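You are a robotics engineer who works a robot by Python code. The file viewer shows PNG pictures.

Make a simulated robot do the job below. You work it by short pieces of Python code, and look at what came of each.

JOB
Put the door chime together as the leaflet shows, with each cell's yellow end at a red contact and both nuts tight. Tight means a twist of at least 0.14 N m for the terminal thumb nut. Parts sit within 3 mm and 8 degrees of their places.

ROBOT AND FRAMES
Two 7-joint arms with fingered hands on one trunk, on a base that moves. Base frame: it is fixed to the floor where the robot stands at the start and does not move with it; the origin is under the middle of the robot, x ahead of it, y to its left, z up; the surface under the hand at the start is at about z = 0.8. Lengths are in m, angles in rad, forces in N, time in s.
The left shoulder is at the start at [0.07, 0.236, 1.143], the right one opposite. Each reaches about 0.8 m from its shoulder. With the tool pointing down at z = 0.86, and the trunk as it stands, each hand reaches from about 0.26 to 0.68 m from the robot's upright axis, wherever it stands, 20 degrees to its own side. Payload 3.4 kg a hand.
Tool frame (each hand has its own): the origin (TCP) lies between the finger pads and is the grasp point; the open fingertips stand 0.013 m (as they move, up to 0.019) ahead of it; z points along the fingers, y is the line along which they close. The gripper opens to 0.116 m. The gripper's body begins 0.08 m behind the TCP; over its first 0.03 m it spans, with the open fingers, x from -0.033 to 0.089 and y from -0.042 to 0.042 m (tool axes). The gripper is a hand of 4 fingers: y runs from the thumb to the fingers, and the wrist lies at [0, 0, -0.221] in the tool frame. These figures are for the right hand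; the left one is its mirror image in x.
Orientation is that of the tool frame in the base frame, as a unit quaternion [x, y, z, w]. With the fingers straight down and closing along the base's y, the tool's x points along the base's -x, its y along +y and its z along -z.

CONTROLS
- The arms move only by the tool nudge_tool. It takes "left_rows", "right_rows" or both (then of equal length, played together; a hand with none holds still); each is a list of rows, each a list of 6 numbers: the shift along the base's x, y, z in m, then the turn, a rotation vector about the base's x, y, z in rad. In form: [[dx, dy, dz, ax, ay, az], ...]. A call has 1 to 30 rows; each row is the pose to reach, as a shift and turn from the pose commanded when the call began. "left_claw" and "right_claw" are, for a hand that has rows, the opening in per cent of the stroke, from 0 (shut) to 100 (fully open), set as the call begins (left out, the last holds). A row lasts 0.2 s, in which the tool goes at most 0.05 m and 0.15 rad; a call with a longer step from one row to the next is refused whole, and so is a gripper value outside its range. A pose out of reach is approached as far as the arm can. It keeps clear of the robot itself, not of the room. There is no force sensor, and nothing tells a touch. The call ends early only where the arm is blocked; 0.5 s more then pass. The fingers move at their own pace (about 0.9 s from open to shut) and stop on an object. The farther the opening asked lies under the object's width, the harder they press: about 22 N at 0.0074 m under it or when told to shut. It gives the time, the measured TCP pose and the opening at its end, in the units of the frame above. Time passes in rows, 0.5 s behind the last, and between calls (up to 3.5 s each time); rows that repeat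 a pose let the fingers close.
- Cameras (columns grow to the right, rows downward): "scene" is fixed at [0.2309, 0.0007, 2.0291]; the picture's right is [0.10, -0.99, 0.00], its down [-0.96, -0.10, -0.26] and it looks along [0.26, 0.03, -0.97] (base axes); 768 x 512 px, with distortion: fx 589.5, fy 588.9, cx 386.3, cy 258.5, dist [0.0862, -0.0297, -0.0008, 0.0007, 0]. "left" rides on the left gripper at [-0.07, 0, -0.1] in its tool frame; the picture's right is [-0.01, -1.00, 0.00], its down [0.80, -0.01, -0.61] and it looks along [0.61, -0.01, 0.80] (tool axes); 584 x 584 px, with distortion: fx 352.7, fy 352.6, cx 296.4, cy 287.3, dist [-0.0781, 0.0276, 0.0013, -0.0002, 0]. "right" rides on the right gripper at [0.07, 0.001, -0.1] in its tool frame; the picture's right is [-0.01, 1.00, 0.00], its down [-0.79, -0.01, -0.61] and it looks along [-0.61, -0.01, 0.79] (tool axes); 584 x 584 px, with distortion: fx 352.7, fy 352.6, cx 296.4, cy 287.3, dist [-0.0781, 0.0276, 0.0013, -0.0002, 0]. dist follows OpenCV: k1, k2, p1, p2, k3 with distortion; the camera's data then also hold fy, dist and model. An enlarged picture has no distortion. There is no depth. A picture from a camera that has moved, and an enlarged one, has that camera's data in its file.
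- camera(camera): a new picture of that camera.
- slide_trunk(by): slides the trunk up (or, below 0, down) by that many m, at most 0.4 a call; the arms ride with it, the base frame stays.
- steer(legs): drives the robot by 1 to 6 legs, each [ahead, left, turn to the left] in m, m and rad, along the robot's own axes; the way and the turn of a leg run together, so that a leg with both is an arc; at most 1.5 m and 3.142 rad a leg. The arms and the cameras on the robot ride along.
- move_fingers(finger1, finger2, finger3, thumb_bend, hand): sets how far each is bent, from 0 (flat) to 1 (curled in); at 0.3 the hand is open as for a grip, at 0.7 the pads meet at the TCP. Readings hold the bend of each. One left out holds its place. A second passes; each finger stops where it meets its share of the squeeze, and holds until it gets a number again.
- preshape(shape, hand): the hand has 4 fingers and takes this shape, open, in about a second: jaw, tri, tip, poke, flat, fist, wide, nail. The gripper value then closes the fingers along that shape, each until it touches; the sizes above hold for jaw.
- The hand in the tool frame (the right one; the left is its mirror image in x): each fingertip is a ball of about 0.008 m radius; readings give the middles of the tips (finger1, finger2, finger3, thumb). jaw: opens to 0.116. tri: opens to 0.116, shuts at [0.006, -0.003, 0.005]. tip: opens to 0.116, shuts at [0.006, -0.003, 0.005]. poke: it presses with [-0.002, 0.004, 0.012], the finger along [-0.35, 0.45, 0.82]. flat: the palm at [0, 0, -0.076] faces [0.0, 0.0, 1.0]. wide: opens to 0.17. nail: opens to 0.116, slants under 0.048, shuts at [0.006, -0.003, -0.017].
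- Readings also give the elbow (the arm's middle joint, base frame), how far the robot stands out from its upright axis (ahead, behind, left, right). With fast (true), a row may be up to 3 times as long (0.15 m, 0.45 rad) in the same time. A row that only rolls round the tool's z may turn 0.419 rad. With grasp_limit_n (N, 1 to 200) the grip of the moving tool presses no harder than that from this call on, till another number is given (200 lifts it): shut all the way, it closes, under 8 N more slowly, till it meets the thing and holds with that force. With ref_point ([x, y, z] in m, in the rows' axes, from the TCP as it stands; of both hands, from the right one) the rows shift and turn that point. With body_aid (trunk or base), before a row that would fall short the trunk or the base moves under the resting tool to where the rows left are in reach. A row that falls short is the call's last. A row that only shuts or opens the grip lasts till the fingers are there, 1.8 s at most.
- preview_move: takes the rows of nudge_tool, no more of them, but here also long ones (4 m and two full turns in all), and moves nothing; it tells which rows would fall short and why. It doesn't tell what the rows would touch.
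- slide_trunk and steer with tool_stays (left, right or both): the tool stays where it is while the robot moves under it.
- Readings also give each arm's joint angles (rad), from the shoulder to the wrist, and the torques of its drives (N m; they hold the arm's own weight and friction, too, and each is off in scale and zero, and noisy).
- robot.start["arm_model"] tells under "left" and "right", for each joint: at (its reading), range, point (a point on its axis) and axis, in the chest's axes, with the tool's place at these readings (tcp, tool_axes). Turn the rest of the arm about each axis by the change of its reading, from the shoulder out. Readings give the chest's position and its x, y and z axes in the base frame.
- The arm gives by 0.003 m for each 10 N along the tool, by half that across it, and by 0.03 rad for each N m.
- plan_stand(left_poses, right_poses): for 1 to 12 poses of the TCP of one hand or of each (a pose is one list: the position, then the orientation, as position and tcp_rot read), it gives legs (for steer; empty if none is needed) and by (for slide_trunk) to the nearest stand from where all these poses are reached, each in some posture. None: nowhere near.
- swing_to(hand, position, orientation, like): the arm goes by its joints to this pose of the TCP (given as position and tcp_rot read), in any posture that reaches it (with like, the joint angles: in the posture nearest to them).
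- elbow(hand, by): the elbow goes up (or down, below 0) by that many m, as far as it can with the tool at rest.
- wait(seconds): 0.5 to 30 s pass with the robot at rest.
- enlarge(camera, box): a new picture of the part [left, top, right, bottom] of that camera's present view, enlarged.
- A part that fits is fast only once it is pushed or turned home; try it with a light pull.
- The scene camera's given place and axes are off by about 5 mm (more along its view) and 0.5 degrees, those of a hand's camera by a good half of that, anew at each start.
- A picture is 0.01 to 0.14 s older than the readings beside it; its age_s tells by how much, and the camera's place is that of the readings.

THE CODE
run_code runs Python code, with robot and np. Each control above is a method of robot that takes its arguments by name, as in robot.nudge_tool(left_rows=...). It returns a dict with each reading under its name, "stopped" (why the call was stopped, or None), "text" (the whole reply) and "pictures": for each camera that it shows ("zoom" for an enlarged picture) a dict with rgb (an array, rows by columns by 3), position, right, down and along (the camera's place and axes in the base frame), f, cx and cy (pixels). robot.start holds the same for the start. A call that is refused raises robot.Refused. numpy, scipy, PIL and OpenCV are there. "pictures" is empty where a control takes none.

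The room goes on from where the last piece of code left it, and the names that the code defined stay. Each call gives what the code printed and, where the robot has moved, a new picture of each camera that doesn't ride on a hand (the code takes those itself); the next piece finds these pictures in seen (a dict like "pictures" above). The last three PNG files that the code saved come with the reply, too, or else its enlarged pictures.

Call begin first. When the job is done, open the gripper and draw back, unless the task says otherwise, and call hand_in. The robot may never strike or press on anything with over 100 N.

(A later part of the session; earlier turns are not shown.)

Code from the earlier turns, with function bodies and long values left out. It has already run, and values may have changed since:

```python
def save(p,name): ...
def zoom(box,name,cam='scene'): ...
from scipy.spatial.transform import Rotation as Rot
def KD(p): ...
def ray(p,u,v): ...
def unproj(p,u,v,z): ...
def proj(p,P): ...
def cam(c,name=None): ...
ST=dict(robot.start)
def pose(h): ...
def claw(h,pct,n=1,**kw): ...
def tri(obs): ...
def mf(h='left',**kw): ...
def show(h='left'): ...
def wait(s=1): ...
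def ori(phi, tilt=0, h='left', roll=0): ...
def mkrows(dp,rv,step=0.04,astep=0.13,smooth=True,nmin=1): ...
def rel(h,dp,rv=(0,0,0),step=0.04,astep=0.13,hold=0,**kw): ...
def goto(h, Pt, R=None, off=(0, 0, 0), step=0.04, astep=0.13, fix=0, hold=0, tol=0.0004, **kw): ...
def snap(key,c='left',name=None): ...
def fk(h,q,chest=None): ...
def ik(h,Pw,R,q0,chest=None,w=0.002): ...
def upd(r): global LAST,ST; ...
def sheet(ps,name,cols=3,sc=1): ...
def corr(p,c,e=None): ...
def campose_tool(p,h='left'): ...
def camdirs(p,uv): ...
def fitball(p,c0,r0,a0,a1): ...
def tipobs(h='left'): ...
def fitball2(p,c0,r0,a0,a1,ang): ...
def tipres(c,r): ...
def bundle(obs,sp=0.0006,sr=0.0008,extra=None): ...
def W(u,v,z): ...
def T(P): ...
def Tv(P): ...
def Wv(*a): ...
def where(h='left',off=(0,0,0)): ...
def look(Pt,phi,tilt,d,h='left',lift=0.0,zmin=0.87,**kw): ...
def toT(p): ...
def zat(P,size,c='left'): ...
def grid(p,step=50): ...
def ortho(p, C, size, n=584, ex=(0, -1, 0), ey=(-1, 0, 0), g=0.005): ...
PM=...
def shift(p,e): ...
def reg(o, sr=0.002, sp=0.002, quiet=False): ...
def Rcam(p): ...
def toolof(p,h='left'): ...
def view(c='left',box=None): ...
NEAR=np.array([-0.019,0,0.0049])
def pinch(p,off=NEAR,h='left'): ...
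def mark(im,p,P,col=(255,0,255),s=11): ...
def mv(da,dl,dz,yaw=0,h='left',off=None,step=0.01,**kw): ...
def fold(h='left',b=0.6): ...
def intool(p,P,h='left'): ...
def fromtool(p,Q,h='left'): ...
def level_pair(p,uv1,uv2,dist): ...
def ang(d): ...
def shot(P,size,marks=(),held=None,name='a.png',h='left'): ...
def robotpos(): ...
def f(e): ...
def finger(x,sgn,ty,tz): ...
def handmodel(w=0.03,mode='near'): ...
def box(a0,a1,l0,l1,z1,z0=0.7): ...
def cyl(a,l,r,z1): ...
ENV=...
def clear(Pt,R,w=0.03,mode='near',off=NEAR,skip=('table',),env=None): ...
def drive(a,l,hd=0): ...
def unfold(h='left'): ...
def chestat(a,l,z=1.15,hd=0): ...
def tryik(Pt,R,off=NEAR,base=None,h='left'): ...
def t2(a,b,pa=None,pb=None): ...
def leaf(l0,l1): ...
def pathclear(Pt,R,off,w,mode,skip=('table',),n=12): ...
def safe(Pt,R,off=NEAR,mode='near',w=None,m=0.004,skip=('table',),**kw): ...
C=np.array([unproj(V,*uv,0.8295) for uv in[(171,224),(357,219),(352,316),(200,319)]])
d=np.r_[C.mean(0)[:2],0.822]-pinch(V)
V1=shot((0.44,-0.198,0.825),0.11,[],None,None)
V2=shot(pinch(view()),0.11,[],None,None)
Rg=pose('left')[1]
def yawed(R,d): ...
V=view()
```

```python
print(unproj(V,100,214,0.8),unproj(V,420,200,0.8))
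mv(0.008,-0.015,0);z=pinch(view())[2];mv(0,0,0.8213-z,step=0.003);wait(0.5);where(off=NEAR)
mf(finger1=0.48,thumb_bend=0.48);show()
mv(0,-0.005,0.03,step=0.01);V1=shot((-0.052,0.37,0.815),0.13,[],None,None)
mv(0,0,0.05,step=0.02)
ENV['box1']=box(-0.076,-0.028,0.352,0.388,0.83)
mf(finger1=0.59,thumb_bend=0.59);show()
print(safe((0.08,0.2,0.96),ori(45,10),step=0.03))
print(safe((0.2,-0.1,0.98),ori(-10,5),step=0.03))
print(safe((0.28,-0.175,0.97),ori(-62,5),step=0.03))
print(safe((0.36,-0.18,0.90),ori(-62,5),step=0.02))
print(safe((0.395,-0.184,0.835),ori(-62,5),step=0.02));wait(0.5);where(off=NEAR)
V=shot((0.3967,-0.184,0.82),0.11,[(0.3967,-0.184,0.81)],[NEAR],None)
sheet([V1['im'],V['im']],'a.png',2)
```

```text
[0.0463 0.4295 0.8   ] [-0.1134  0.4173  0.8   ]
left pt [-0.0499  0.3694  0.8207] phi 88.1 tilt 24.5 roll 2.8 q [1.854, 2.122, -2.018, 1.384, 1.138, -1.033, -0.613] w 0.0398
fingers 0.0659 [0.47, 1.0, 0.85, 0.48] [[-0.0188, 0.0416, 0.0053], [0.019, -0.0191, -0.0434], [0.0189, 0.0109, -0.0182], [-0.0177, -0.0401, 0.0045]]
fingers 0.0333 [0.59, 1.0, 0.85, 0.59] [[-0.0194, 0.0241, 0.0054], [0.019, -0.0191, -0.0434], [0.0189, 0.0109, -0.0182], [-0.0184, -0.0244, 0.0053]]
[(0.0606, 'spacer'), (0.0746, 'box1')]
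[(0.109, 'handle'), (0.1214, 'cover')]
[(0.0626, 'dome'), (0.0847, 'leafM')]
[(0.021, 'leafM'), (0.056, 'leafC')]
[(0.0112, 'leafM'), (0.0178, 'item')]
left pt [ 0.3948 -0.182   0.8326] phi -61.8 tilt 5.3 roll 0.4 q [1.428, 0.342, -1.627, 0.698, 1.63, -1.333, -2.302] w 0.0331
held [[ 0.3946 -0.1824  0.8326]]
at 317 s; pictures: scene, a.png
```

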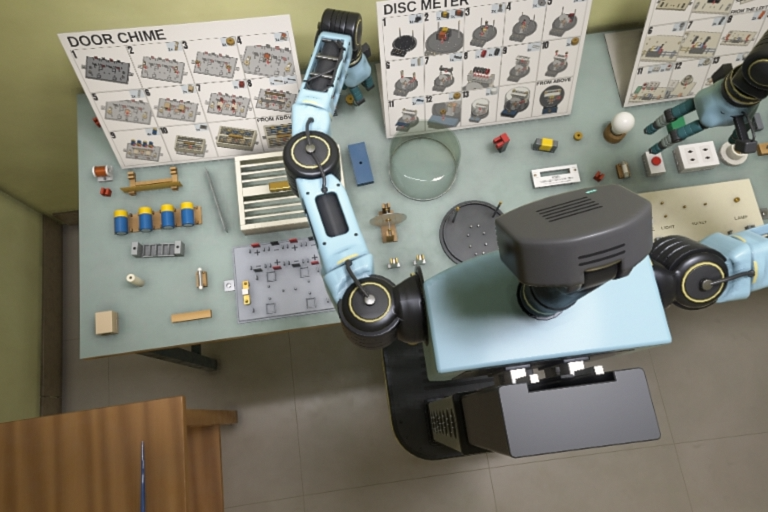

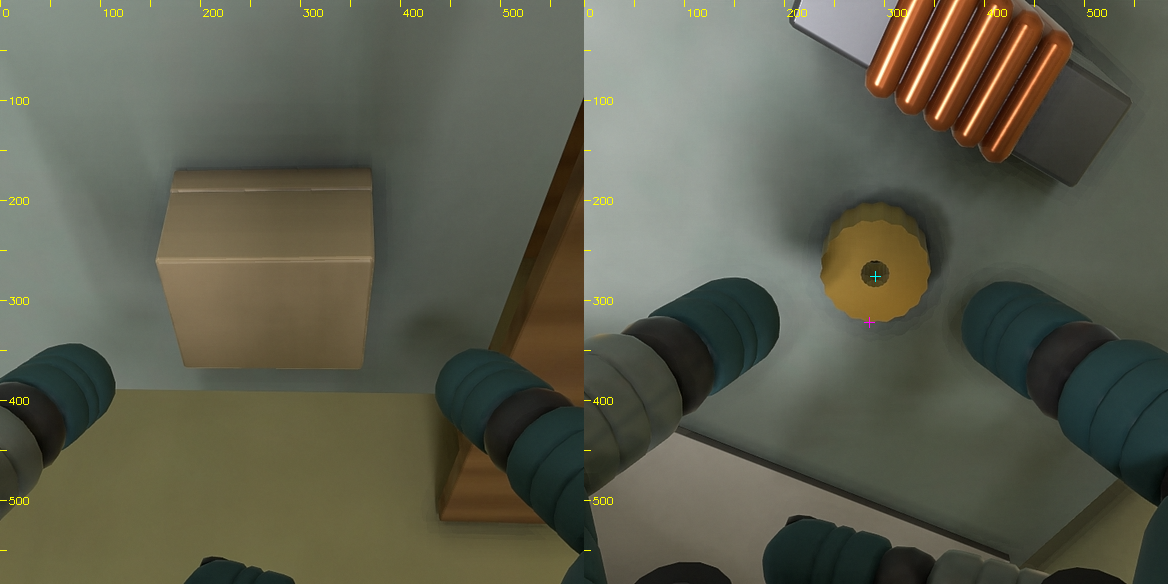

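```python
del ENV['nut']
N=unproj(V,875-584,273,0.81);print(N,np.linalg.norm(unproj(V,821-584,273,0.81)-unproj(V,931-584,273,0.81)))
d=np.r_[N[:2],0.812]-pinch(V);mv(*d,step=0.005);wait(0.5)
V=shot((0.3967,-0.184,0.81),0.07,[],[NEAR],None);print(clear(pinch(V)-[0,0,0.005],pose('left')[1],0.033)[:3])
mv(0,0,0.8078-pinch(V)[2],step=0.002);wait(0.5)
V2=shot((0.3967,-0.184,0.81),0.07,[],[NEAR],None);where(off=NEAR);show()
sheet([V['im'],V2['im']],'a.png',2)
```

```text
[ 0.3962 -0.1834  0.81  ] 0.022765025031538016
held [[ 0.398  -0.1844  0.8112]]
[(0.0125, 'leafC'), (0.0137, 'item'), (0.0164, 'leafM')]
held [[ 0.3966 -0.1834  0.8086]]
left pt [ 0.3965 -0.1838  0.8081] phi -61.8 tilt 5.2 roll 0.3 q [1.384, 0.284, -1.618, 0.595, 1.623, -1.302, -2.349] w 0.0332
fingers 0.0332 [0.59, 1.0, 0.85, 0.58] [[-0.0194, 0.0241, 0.0054], [0.019, -0.0191, -0.0434], [0.0189, 0.0109, -0.0182], [-0.0182, -0.0242, 0.0034]]
at 320 s; pictures: scene, a.png
```

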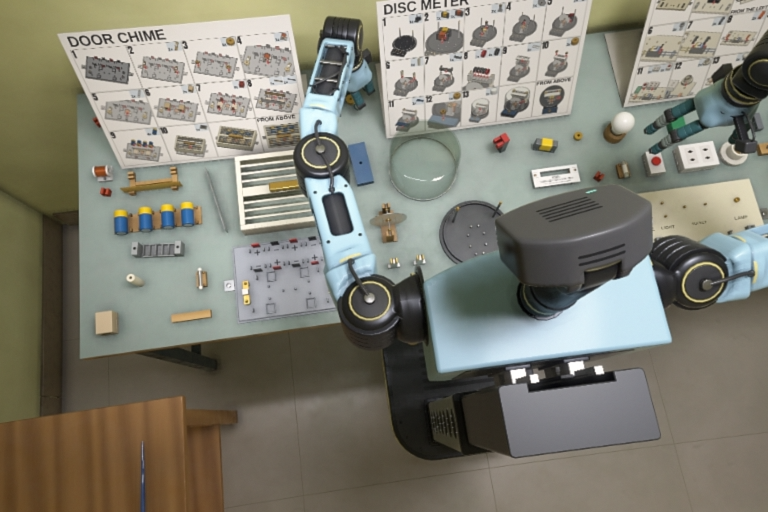

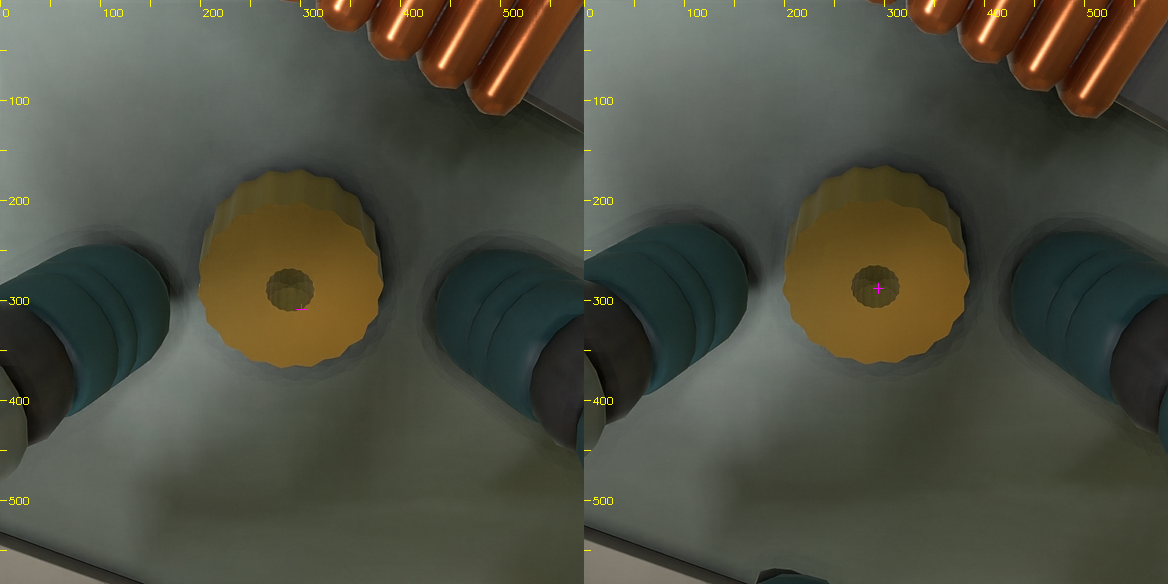

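```python
print(np.linalg.norm(unproj(V2,784-584,284,0.81)-unproj(V2,969-584,284,0.81)))
def fwd(h='left'):
    x=Tv(pose(h)[1].apply([1,0,0]));x[2]=0;return x/np.linalg.norm(x)
mv(*(-0.001*fwd()+[0,0,0.0003]))
mf(finger1=0.61,thumb_bend=0.61);show()
mf(finger1=0.66,thumb_bend=0.66);wait(1);show()
V=shot((0.3967,-0.184,0.81),0.07,[],[NEAR],None)
mv(0,0,0.015,step=0.004);wait(0.5);show()
V2=shot(pinch(view()),0.07,[],[NEAR],None)
sheet([V['im'],V2['im']],'a.png',2)
```

```text
0.02249199292275906
fingers 0.0278 [0.61, 1.0, 0.85, 0.61] [[-0.0195, 0.0211, 0.0054], [0.019, -0.0191, -0.0434], [0.0189, 0.0109, -0.0182], [-0.018, -0.0206, 0.0057]]
fingers 0.0169 [0.62, 1.0, 0.85, 0.66] [[-0.0193, 0.019, 0.0058], [0.019, -0.0191, -0.0434], [0.0189, 0.0109, -0.0182], [-0.019, -0.0134, 0.0048]]
held [[ 0.3965 -0.1838  0.8106]]
fingers 0.0168 [0.61, 1.0, 0.85, 0.67] [[-0.0187, 0.0206, 0.0068], [0.019, -0.0191, -0.0434], [0.0189, 0.0109, -0.0182], [-0.0186, -0.0121, 0.004]]
held [[ 0.3967 -0.183   0.8237]]
at 326 s; pictures: scene, a.png
```

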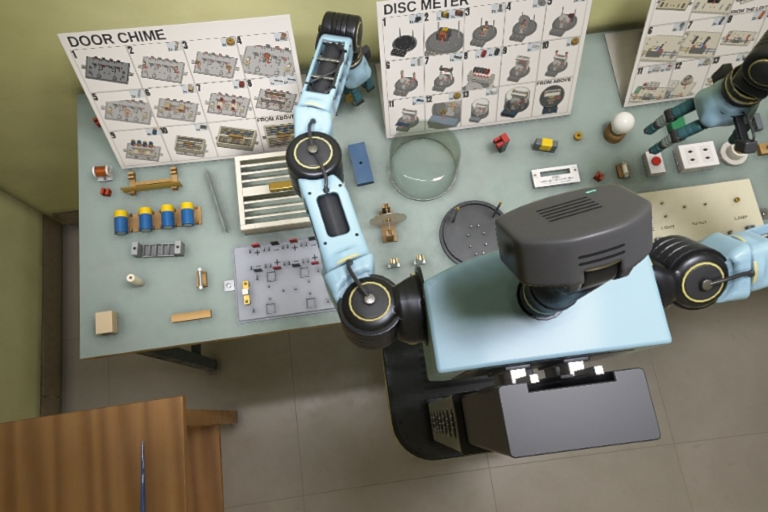

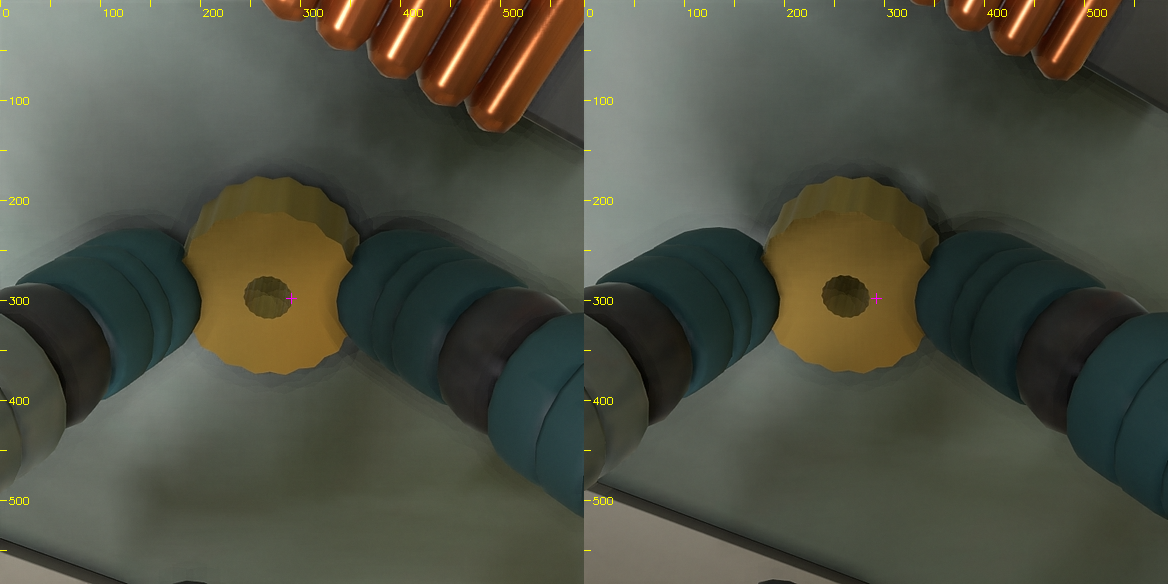

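```python
wait(3);show()
Rg=pose('left')[1]
print(safe((0.385,-0.182,0.87),Rg,step=0.01))
print(safe((0.30,-0.175,0.93),Rg,step=0.015))
print(safe((0.25,-0.14,0.95),yawed(Rg,30),step=0.015,astep=0.08));show()
V=shot(pinch(view()),0.07,[],[NEAR],None)
print(safe((0.25,-0.13,0.97),yawed(Rg,62),step=0.015,astep=0.08));show()
drive(-0.50,-0.13);where(off=NEAR);show()
V2=shot(pinch(view()),0.07,[],[NEAR],None)
sheet([V['im'],V2['im']],'a.png',2)
```

```text
fingers 0.0168 [0.61, 1.0, 0.85, 0.67] [[-0.0187, 0.0206, 0.0068], [0.019, -0.0191, -0.0434], [0.0189, 0.0109, -0.0182], [-0.0186, -0.0121, 0.004]]
[(0.0117, 'leafC'), (0.013, 'item')]
[(0.0144, 'leafM'), (0.0353, 'leafC')]
[(0.0445, 'dome'), (0.0617, 'leafM')]
fingers 0.0168 [0.61, 1.0, 0.85, 0.67] [[-0.0187, 0.0206, 0.0068], [0.019, -0.0191, -0.0434], [0.0189, 0.0109, -0.0182], [-0.0186, -0.0121, 0.004]]
held [[ 0.2494 -0.1408  0.9502]]
[(0.0745, 'dome'), (0.0849, 'leafC')]
fingers 0.0168 [0.61, 1.0, 0.85, 0.67] [[-0.0187, 0.0206, 0.0068], [0.019, -0.0191, -0.0434], [0.0189, 0.0109, -0.0182], [-0.0186, -0.0121, 0.004]]
robot at [-0.2362 -0.3967] heading -0.1 chest z 1.1559 [0.537, 0.263, 0.52, 0.574]
robot at [-0.4926 -0.1356] heading 0.4 chest z 1.154 [0.537, 0.263, 0.52, 0.574]
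left pt [-0.0098  0.1392  0.9698] phi 0.3 tilt 5.3 roll -0.2 q [1.723, 1.019, -1.627, 1.761, 1.597, -1.557, -0.831] w 0.0168
fingers 0.0168 [0.61, 1.0, 0.85, 0.67] [[-0.0187, 0.0206, 0.0068], [0.019, -0.0191, -0.0434], [0.0189, 0.0109, -0.0182], [-0.0186, -0.0121, 0.004]]
held [[-0.0098  0.1397  0.9697]]
at 340 s; pictures: scene, a.png
```

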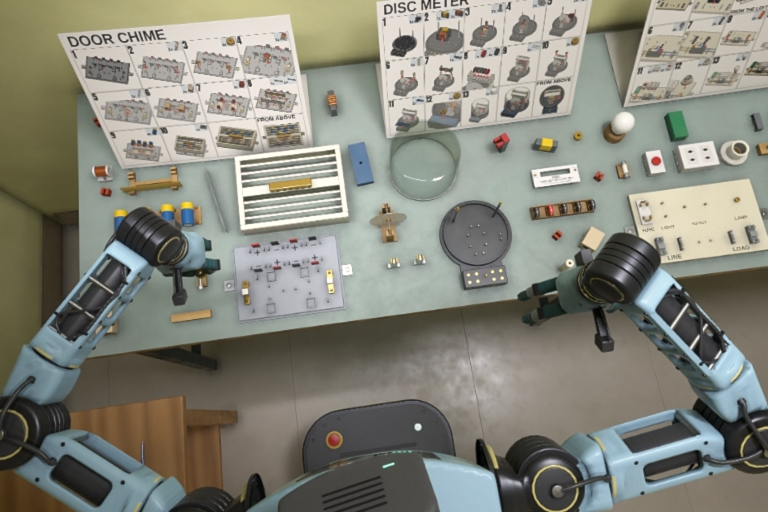

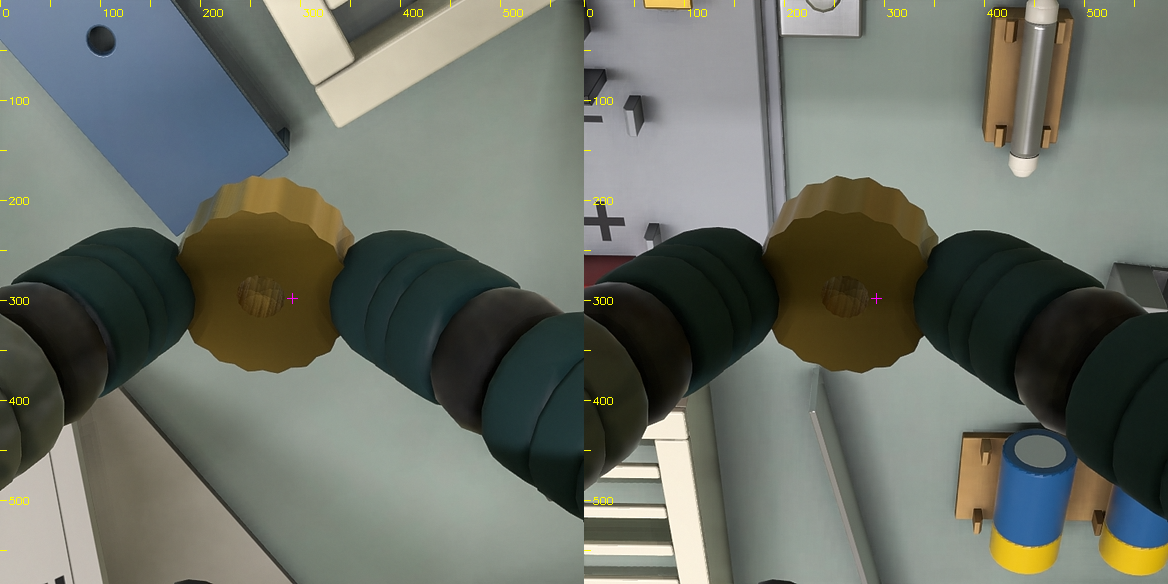

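```python
zp=pinch(V2)[2]
for dz in(-0.001,0,0.001,0.002):
    a=unproj(V2,845-584,211,zp+dz);b=unproj(V2,847-584,373,zp+dz);cN=unproj(V2,845.5-584,296,zp+dz)
    print(dz,np.linalg.norm(a-b),(a+b)/2,cN)
top=unproj(V2,845.5-584,296,zp+0.0005);a=unproj(V2,845-584,211,zp+0.0005)
for hh in(0.009,0.01,0.011): print(hh,proj(V2,a-[0,0,hh]))
NT=intool(V2,top);NB=intool(V2,top-[0,0,0.01]);print(NT,NB)
Rg=pose('left')[1]
goto('left',(-0.0423,0.088,0.87),yawed(Rg,30),off=NB,step=0.02)
goto('left',(-0.0423,0.088,0.832),yawed(Rg,30),off=NB,step=0.01,fix=1);wait(0.5);where(off=NB)
V=shot((-0.04,0.075,0.82),0.11,['studL','pinL','blf','blb'],[NT,NB])
```

```text
-0.001 0.022734208732102832 [-0.0093  0.1359  0.9687] [-0.0094  0.1359  0.9687]
0 0.02251874014776654 [-0.0099  0.136   0.9697] [-0.01    0.1359  0.9697]
0.001 0.022303271563430257 [-0.0105  0.136   0.9707] [-0.0106  0.1359  0.9707]
0.002 0.02208780297909396 [-0.011   0.136   0.9717] [-0.0112  0.1359  0.9717]
0.009 [[262.8197 177.496 ]]
0.01 [[263.0092 174.0065]]
0.011 [[263.1964 170.5605]]
[-0.0195  0.0038  0.0043] [-0.0204  0.0038  0.0143]
left pt [-0.0421  0.086   0.8325] phi 30.0 tilt 5.1 roll -0.1 q [1.506, 0.967, -1.758, 1.895, 1.365, -1.346, -0.089] w 0.0168
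held [[-0.0423  0.0873  0.8425]
 [-0.0424  0.0873  0.8325]]
at 344 s; pictures: scene, a.png
```

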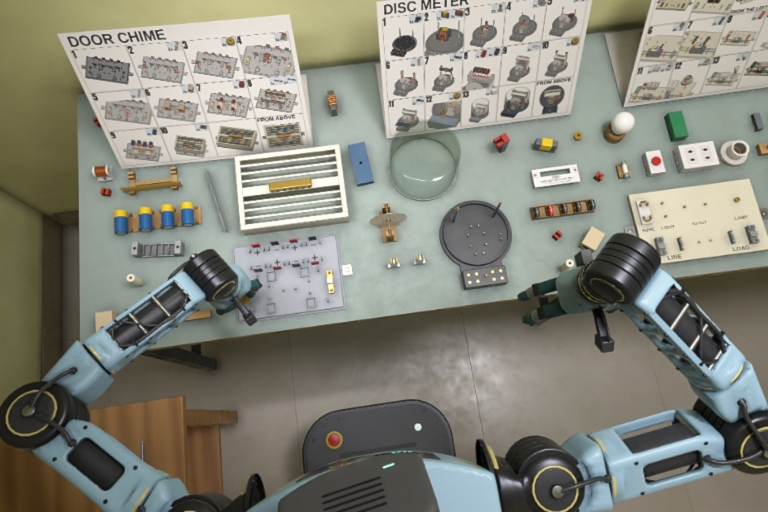

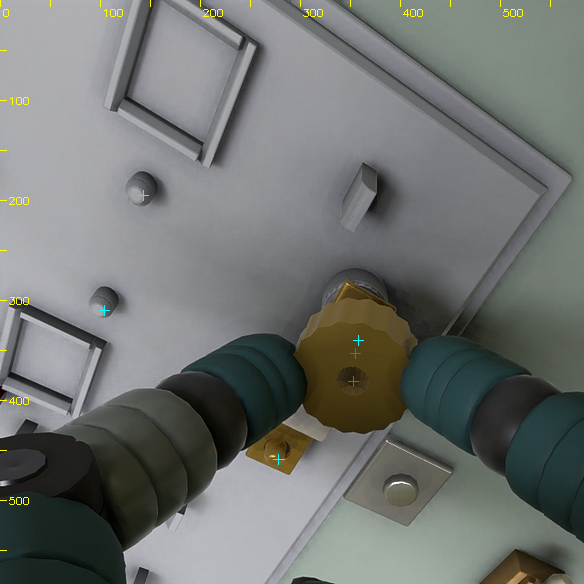

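```python
PM['FL']=(-0.084,0.1143,0.8022)
e=reg([(V,140,193.5,'blf'),(V,102,309,'blb'),(V,275.5,457,'pinL')],sr=0.001,sp=0.001)
Vr=shift(V,e);B=fromtool(Vr,NB);print(B,unproj(Vr,572,178,0.802))
d=np.array(PM['studL'])-B;print(d)
mv(d[0],d[1],d[2]+0.001,step=0.002);wait(0.5)
ims=[]
def tq(): return ST['left_joint torques']
for i in range(3):
    V=shot((-0.04,0.075,0.82),0.11,['studL','pinL','blf','blb'],[NT,NB],None);ims.append(V['im']);print(tq(),ST['left_fingertips'][0],ST['left_fingertips'][3])
    if i<2: mv(0,0,-0.0015,step=0.001);wait(0.5)
sheet(ims,'a.png')
```

```text
reg [-0.0002  0.0006  0.0005  0.0001  0.     -0.0001] res mm [-0.01  0.09 -0.03 -0.19  0.05  0.1 ]
[-0.0426  0.0879  0.833 ] [-0.0836  0.1138  0.802 ]
[ 0.0003  0.0001 -0.0065]
held [[-0.0441  0.0878  0.8378]
 [-0.0441  0.0878  0.8278]]
[8.09, 0.32, 7.82, 0.11, 0.0, -0.05, 0.01] [-0.0187, 0.0206, 0.0068] [-0.0186, -0.0121, 0.004]
held [[-0.0436  0.0872  0.8369]
 [-0.0437  0.0871  0.8269]]
[7.2, -0.11, 7.04, -0.05, -0.11, 0.1, 0.02] [-0.0187, 0.0206, 0.0068] [-0.0194, -0.0115, 0.004]
held [[-0.0432  0.0871  0.8359]
 [-0.0432  0.0871  0.8259]]
[6.83, -0.26, 6.1, -0.25, -0.05, 0.09, 0.02] [-0.0187, 0.0206, 0.0068] [-0.019, -0.0126, 0.0037]
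at 348 s; pictures: scene, a.png
```

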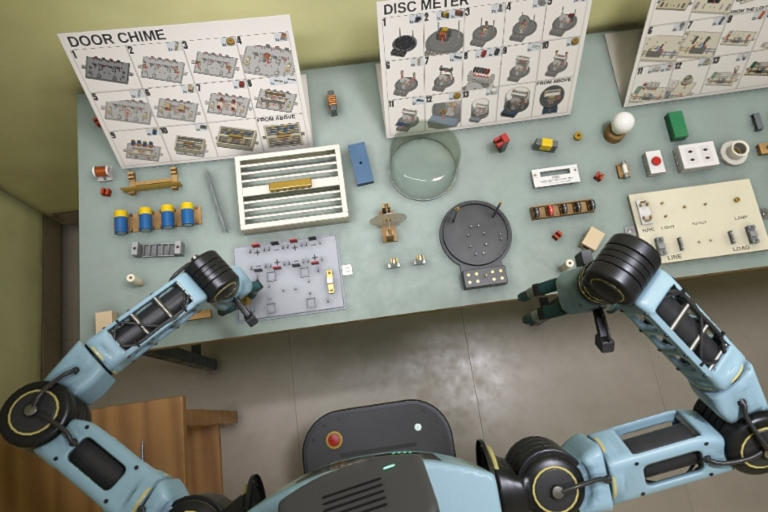

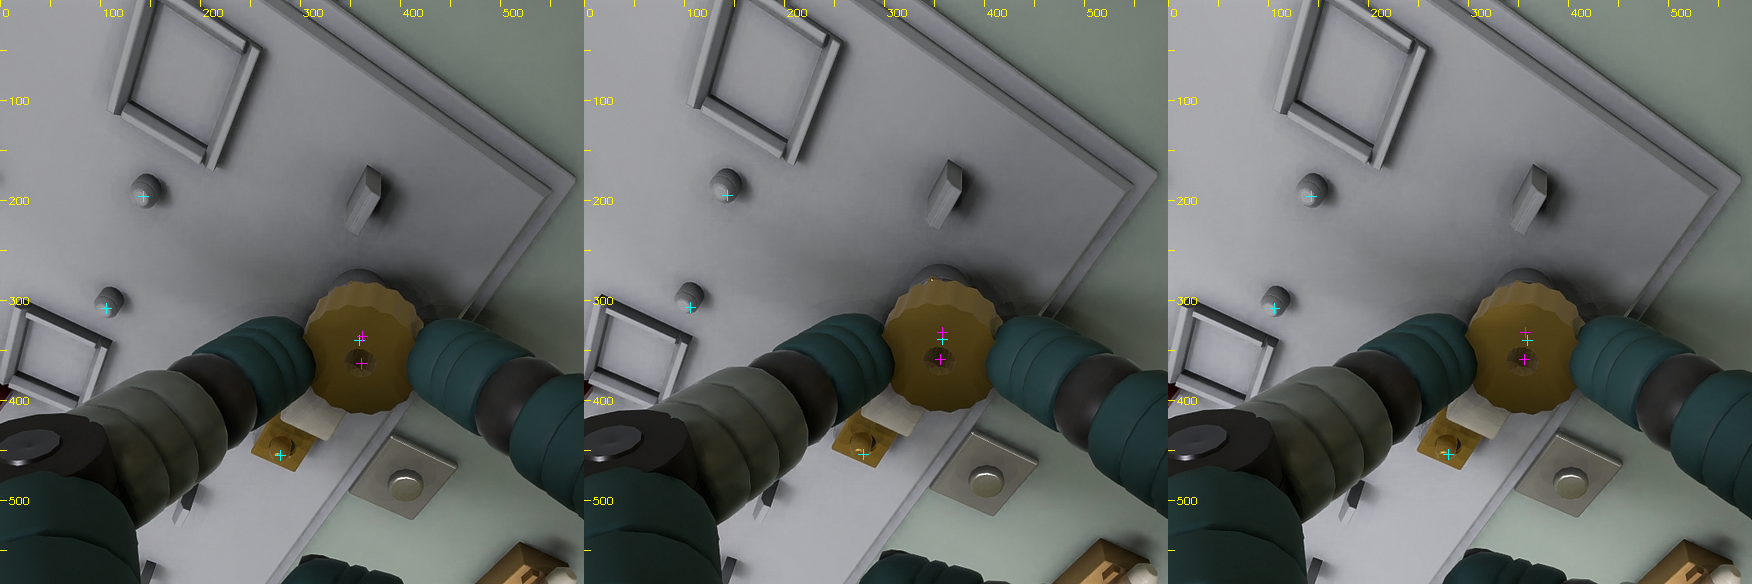

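```python
e=reg([(V,144.5,195,'blf'),(V,106.5,307,'blb'),(V,278,451,'pinL'),(V,1741-1168,177,'FL')],sr=0.001,sp=0.001)
Vr=shift(V,e);B=fromtool(Vr,NB);print(B,unproj(Vr,1523-1168,361,B[2]+0.01))
d=np.array(PM['studL'])-B;print(d)
mv(d[0],d[1],0);
def turn(deg,dz=0,off=None,astep=0.1):
    r=mv(0,0,dz,yaw=deg,off=off,astep=astep);return r
ims=[]
for i in range(3):
    turn(-25,-0.0002,NB);wait(0.5)
    V=shot((-0.04,0.08,0.82),0.11,['studL','pinL','blf','blb'],[NT,NB],None);ims.append(V['im']);print(tq(),ST['left_fingertips'][0],ST['left_fingertips'][3])
sheet(ims,'a.png');where(off=NB)
```

```text
reg [-0.0006  0.0002  0.0019  0.0004  0.0004 -0.001 ] res mm [-0.25  0.01  0.07 -0.25  0.1  -0.02  0.12  0.27]
[-0.0439  0.0874  0.8277] [-0.0434  0.0875  0.8377]
[ 0.0016  0.0006 -0.0012]
held [[-0.0435  0.0874  0.8335]
 [-0.0435  0.0874  0.8235]]
[7.63, 0.04, 7.45, 0.07, 0.06, -0.11, 0.02] [-0.0187, 0.0206, 0.0068] [-0.02, -0.011, 0.0043]
held [[-0.0432  0.088   0.833 ]
 [-0.0432  0.088   0.823 ]]
[7.67, 0.72, 7.33, 0.2, -0.03, -0.17, 0.05] [-0.0193, 0.0211, 0.0071] [-0.02, -0.011, 0.0043]
held [[-0.042   0.0873  0.8328]
 [-0.042   0.0873  0.8228]]
[8.01, -0.07, 7.88, 0.04, -0.02, -0.02, 0.04] [-0.019, 0.0203, 0.0072] [-0.02, -0.011, 0.0043]
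left pt [-0.0422  0.0875  0.8234] phi -44.8 tilt 5.3 roll -0.2 q [1.517, 0.948, -1.796, 1.864, 1.44, -1.23, -1.417] w 0.017
at 355 s; pictures: scene, a.png
```

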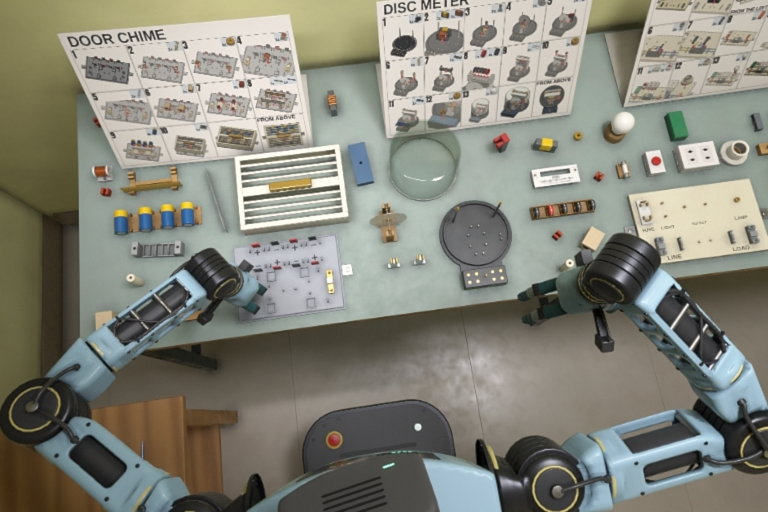

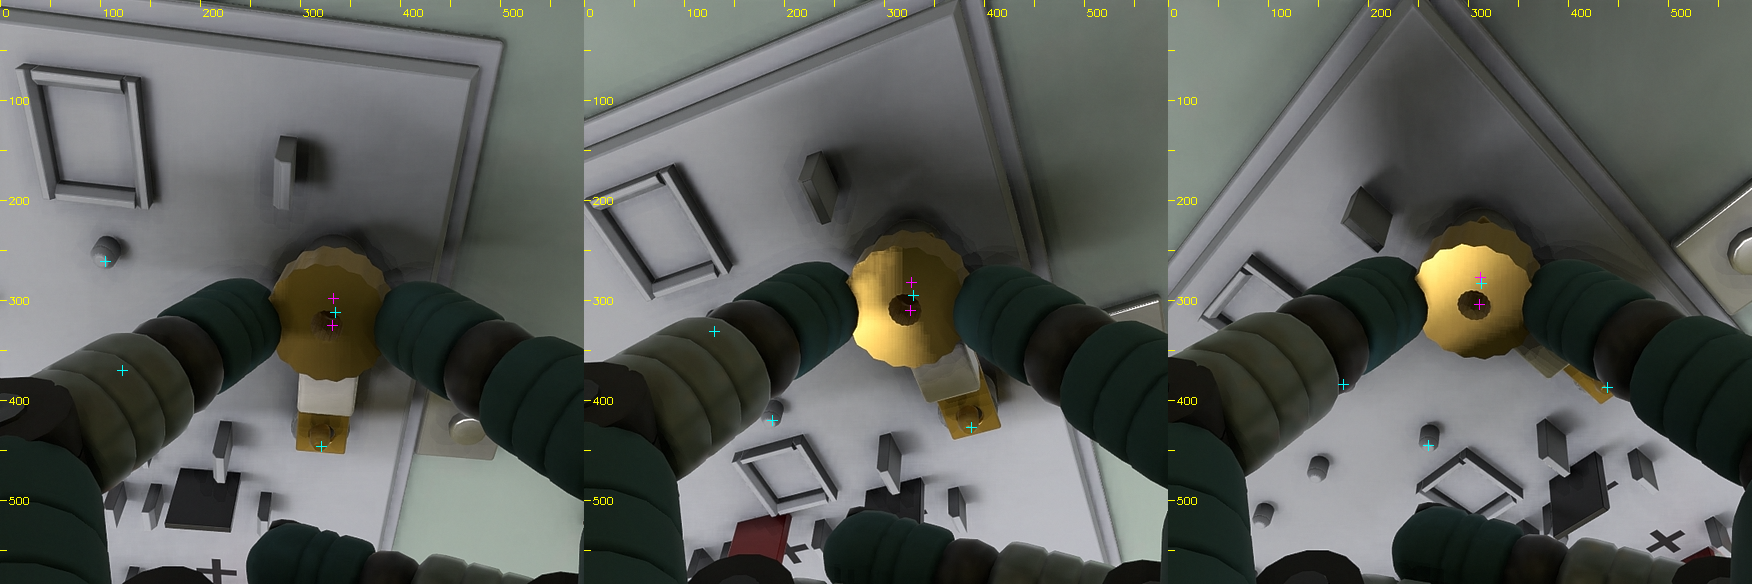

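```python
def jac(h='left',off=NEAR):
    q=np.array(ST[h+'_joint angles']);P0,R0,_=fk(h,q);J=np.zeros((6,7))
    for i in range(7):
        dq=q.copy();dq[i]+=1e-5;P,R,_=fk(h,dq)
        J[:3,i]=Tv((P+R.apply(off)-P0-R0.apply(off))/1e-5);J[3:,i]=Tv((R*R0.inv()).as_rotvec()/1e-5)
    return J
def tavg(n=3,h='left'):
    t=[]
    for i in range(n): wait(0.5);t.append(ST[h+'_joint torques'])
    return np.array(t)
def force(t,t0,off=NEAR):
    J=jac(off=off)[:3];wg=1/np.array([.25,.25,.25,.15,.07,.07,.03])
    return -np.linalg.lstsq(J.T*wg[:,None],(t-t0)*wg,rcond=None)[0]
turn(80,0,NB);t=tavg(4);print(t);t0=t.mean(0);print(jac())
for i in range(6):
    mv(0,0,-0.001);t=tavg(2).mean(0);F=force(t,t0);print(i,fromtool(view(),NB),F.round(1))
    if F[2]>3.5: break
V=shot((-0.04,0.08,0.82),0.11,['studL','pinL','blf','blb'],[NT,NB])
```

```text
[[ 7.82  0.82  7.16  0.15 -0.07 -0.43 -0.03]
 [ 7.55  1.08  6.87  0.05 -0.05 -0.4  -0.03]
 [ 7.73  1.03  7.05  0.04 -0.06 -0.36  0.01]
 [ 7.75  1.08  7.17  0.21  0.02 -0.37 -0.03]]
[[ 0.3235  0.01    0.2671 -0.2385 -0.1786  0.1305  0.0109]
 [ 0.0006  0.4119 -0.1579 -0.2662 -0.1311 -0.1849 -0.0156]
 [ 0.3766 -0.0005  0.3155  0.0353 -0.0025 -0.0004 -0.    ]
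 [ 0.0045  0.1166 -0.5636 -0.2456 -0.5791 -0.8136 -0.0768]
 [-1.     -0.0017 -0.8235  0.0921  0.7844 -0.5737 -0.0557]
 [-0.0022  0.9932  0.0649 -0.965   0.2222 -0.0948  0.9955]]
0 [-0.0426  0.0882  0.8216] [-0.5  1.   0.5]
1 [-0.0435  0.0882  0.8215] [-0.  -0.1  0.7]
2 [-0.043   0.0885  0.8199] [-0.5  0.4 -0. ]
3 [-0.043   0.0883  0.8196] [-0.3  1.3  1. ]
4 [-0.0439  0.0879  0.8197] [-0.2  1.7  2.7]
5 [-0.0439  0.0879  0.8194] [-0.1  2.   3.3]
held [[-0.0439  0.0879  0.8294]
 [-0.0439  0.0879  0.8194]]
at 369 s; pictures: scene, a.png
```

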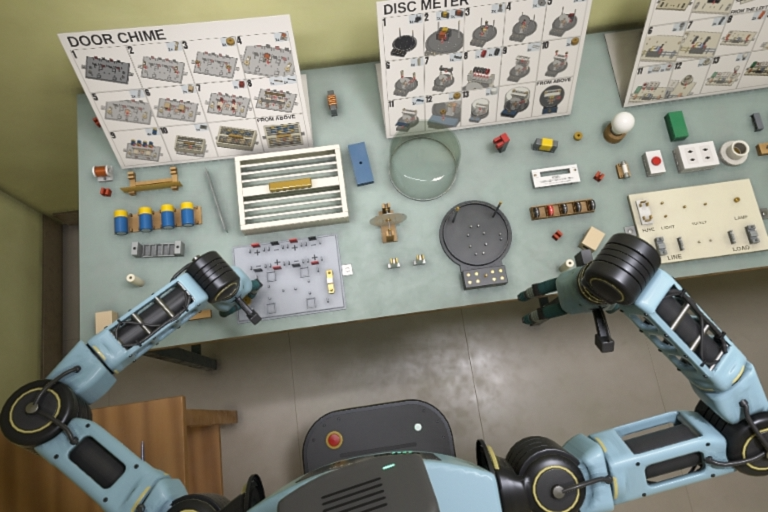

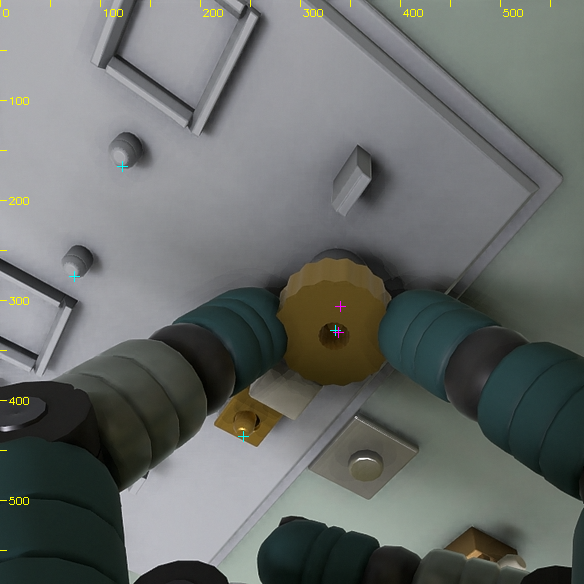

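```python
e=reg([(V,124,158,'blf'),(V,76,268,'blb'),(V,245,427,'pinL'),(V,562,178,'FL')],sr=0.002,sp=0.003)
Vr=shift(V,e);print(fromtool(Vr,NT),unproj(Vr,333,334,fromtool(Vr,NT)[2]));where(off=NT);show()
V2=shot((-0.04,0.088,0.825),0.05,[],None)
```

```text
reg [ 0.0011  0.0004  0.0017  0.0012 -0.0013 -0.003 ] res mm [ 0.07 -0.27  0.07 -0.03 -0.01  0.28 -0.14  0.09]
[-0.0429  0.0883  0.8311] [-0.0419  0.0878  0.8311]
left pt [-0.0451  0.0875  0.8299] phi 34.8 tilt 5.0 roll 0.0 q [1.466, 0.955, -1.761, 1.873, 1.333, -1.325, 0.0] w 0.0168
fingers 0.0168 [0.61, 1.0, 0.85, 0.67] [[-0.0187, 0.0206, 0.0074], [0.019, -0.0191, -0.0434], [0.0189, 0.0109, -0.0182], [-0.02, -0.011, 0.0043]]
at 369 s; pictures: a.png
```

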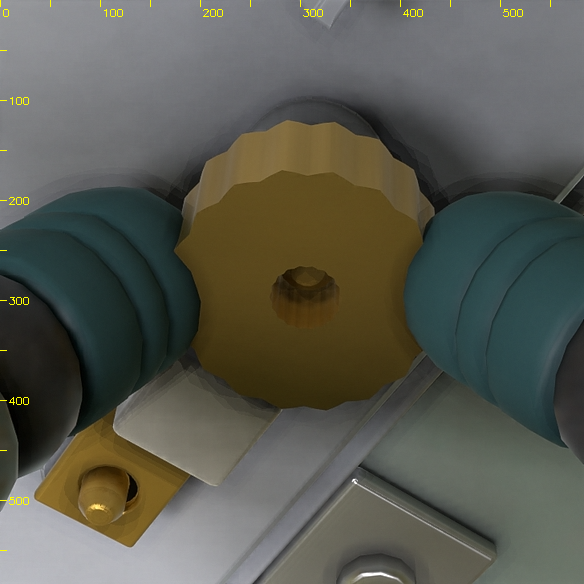

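```python
NT2=intool(V,unproj(V,333,334,fromtool(V,NT)[2]));print(NT2)
for i in range(3):
    turn(-25,0,NT2);t=tavg(2).mean(0);print(t,force(t,t0).round(1),fromtool(view(),NT2))
V=shot((-0.04,0.08,0.82),0.11,['studL','pinL','blf','blb'],[NT2],None)
V2=shot((-0.042,0.088,0.825),0.05,[],None,None)
sheet([V['im'],V2['im']],'a.png',2);show()
```

```text
[-0.019   0.0048  0.0044]
[ 6.745  0.05   5.83   0.285  0.085 -0.075  0.   ] [-0.4  1.5  3.8] [-0.0417  0.0873  0.8288]
[6.735 0.    6.005 0.47  0.305 0.025 0.01 ] [-0.   2.2  3.4] [-0.0415  0.0873  0.8286]
[ 7.265 -0.665  7.4    0.67   0.46   0.37   0.025] [-0.6  3.8  1.7] [-0.0415  0.0872  0.8296]
held [[-0.0415  0.0872  0.8296]]
fingers 0.0168 [0.61, 1.0, 0.85, 0.67] [[-0.0189, 0.0199, 0.0068], [0.019, -0.0191, -0.0434], [0.0189, 0.0109, -0.0182], [-0.0199, -0.0121, 0.0037]]
at 377 s; pictures: scene, a.png
```

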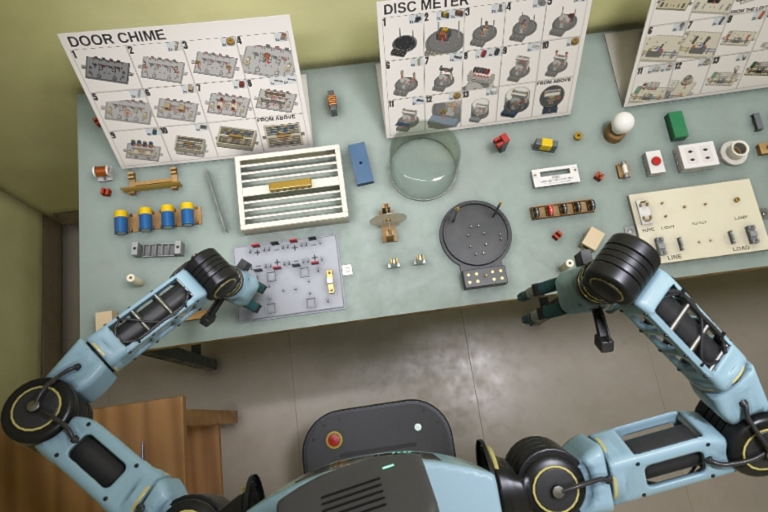

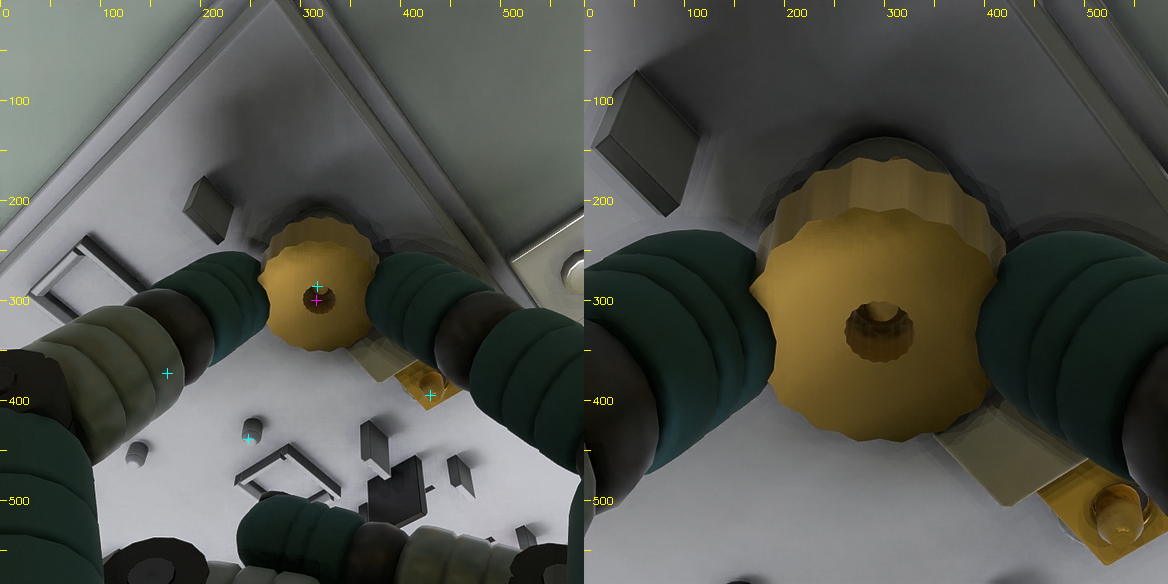

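```python
mv(0,0,0.002)
mf(finger1=0.59,thumb_bend=0.6);show()
mf(finger1=0.6,thumb_bend=0.6);show()
goto('left',(-0.0423,0.088,0.836),ori(-20,0),off=NEAR,step=0.003)
goto('left',(-0.0423,0.088,0.83),ori(36,0),off=NEAR,step=0.003,fix=1);wait(0.5)
V=shot((-0.04,0.08,0.82),0.11,['studL','pinL','blf','blb'],[NEAR],None)
V2=shot((-0.042,0.088,0.825),0.06,[],[NEAR],None)
sheet([V['im'],V2['im']],'a.png',2);show()
```

```text
fingers 0.0309 [0.59, 1.0, 0.85, 0.6] [[-0.0191, 0.0228, 0.0067], [0.019, -0.0191, -0.0434], [0.0189, 0.0109, -0.0182], [-0.0191, -0.0233, 0.0053]]
fingers 0.0303 [0.6, 1.0, 0.85, 0.6] [[-0.0187, 0.0227, 0.0054], [0.019, -0.0191, -0.0434], [0.0189, 0.0109, -0.0182], [-0.0184, -0.0228, 0.005]]
held [[-0.0436  0.0883  0.8293]]
held [[-0.0436  0.0883  0.8293]]
fingers 0.0298 [0.6, 1.0, 0.85, 0.6] [[-0.0194, 0.0222, 0.0058], [0.019, -0.0191, -0.0434], [0.0189, 0.0109, -0.0182], [-0.0184, -0.0228, 0.005]]
at 383 s; pictures: scene, a.png
```

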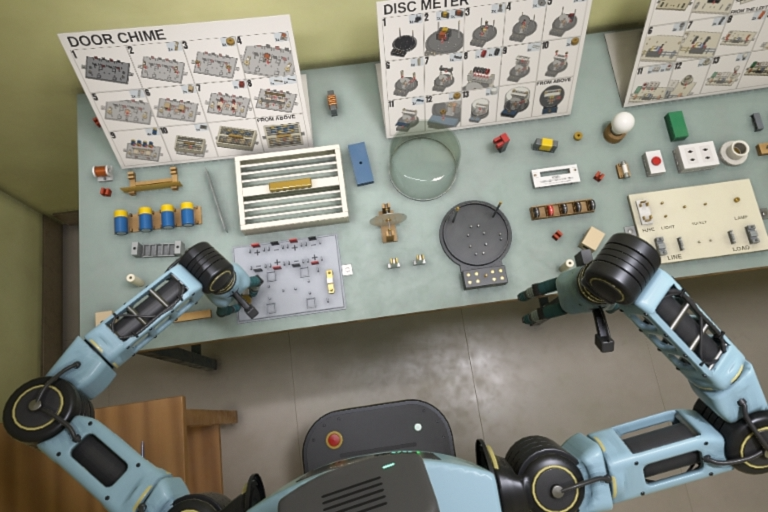

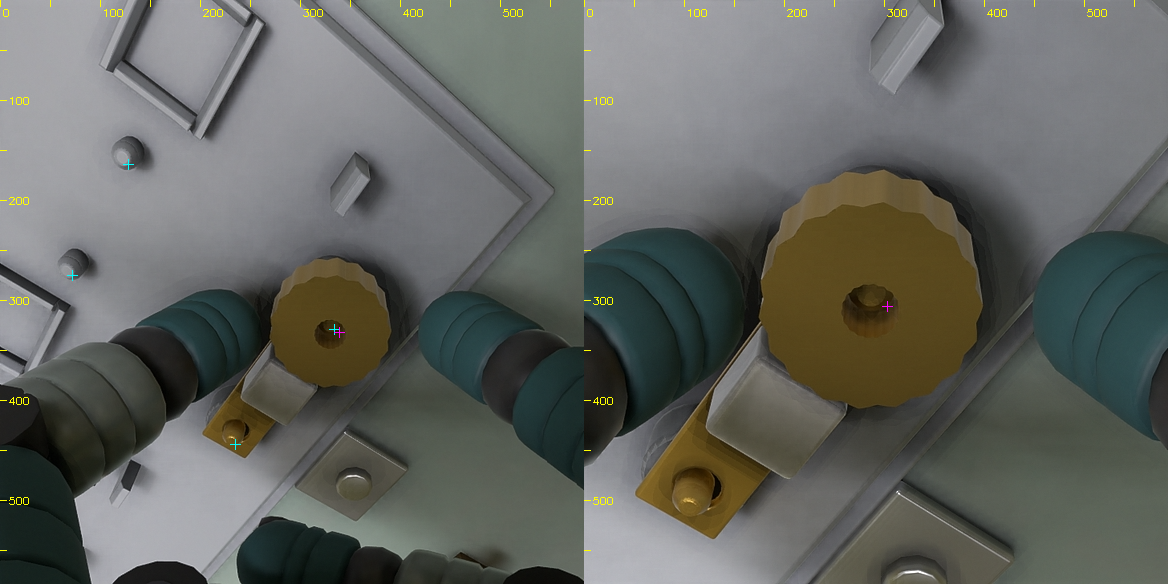

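```python
e=reg([(V,123,157,'blf'),(V,70,270,'blb'),(V,232,438,'pinL'),(V,553,190,'FL')],sr=0.002,sp=0.003)
Vr=shift(V,e);V2r=shift(V2,e);print(pinch(Vr))
def height_on_axis(p,uv,xy):
    o,w=ray(p,*uv);t=(np.array(xy)-o[:2])@w[:2]/(w[:2]@w[:2]);return o+w*t
print('top',height_on_axis(V2r,(870.5-584,310.5),PM['studL'][:2]),'tip',height_on_axis(V2r,(871-584,297),PM['studL'][:2]))
d=np.array([-0.0423,0.088,0.828])-pinch(Vr);print(d);mv(*d,yaw=-2)
def stroke(deg=64,dz=-0.0003,grip=0.66,parts=2,back=True):
    mf(finger1=grip,thumb_bend=grip);s=[np.array(ST['left_fingertips'])[[0,3],1].round(4),ST['left_width']];t7=[]
    t7.append(tq()[6])
    for i in range(parts):
        turn(-deg/parts,dz/parts,NEAR);t7.append(tq()[6])
    print('tips',s,'t7',t7,'after',np.array(ST['left_fingertips'])[[0,3],1].round(4),'z',fromtool(view(),NEAR).round(4))
    mf(finger1=0.6,thumb_bend=0.6)
    if back: turn(deg,0,NEAR)
ims=[]
for i in range(3):
    stroke();wait(0.5);ims.append(shot((-0.042,0.088,0.825),0.05,[],[NEAR],None)['im'])
sheet(ims,'a.png')
```

```text
reg [ 0.0004  0.0012  0.001   0.0004  0.0001 -0.0035] res mm [ 0.15  0.05 -0.26 -0.13  0.08 -0.08  0.02  0.15]
[-0.0433  0.0896  0.8304]
top [-0.0424  0.0881  0.8317] tip [-0.0424  0.0882  0.8286]
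[ 0.001  -0.0016 -0.0024]
tips [array([ 0.0173, -0.0147]), 0.0173] t7 [-0.03, 0.06, 0.03] after [ 0.0158 -0.0169] z [-0.0427  0.0865  0.8279]
held [[-0.0438  0.087   0.8264]]
tips [array([ 0.0181, -0.0148]), 0.0174] t7 [0.0, 0.03, 0.01] after [ 0.0173 -0.0153] z [-0.042   0.0887  0.8256]
held [[-0.0429  0.0883  0.8259]]
tips [array([ 0.0179, -0.0136]), 0.0173] t7 [0.05, 0.04, 0.07] after [ 0.0157 -0.0149] z [-0.0416  0.0889  0.8263]
held [[-0.0429  0.0879  0.8262]]
at 412 s; pictures: scene, a.png
```

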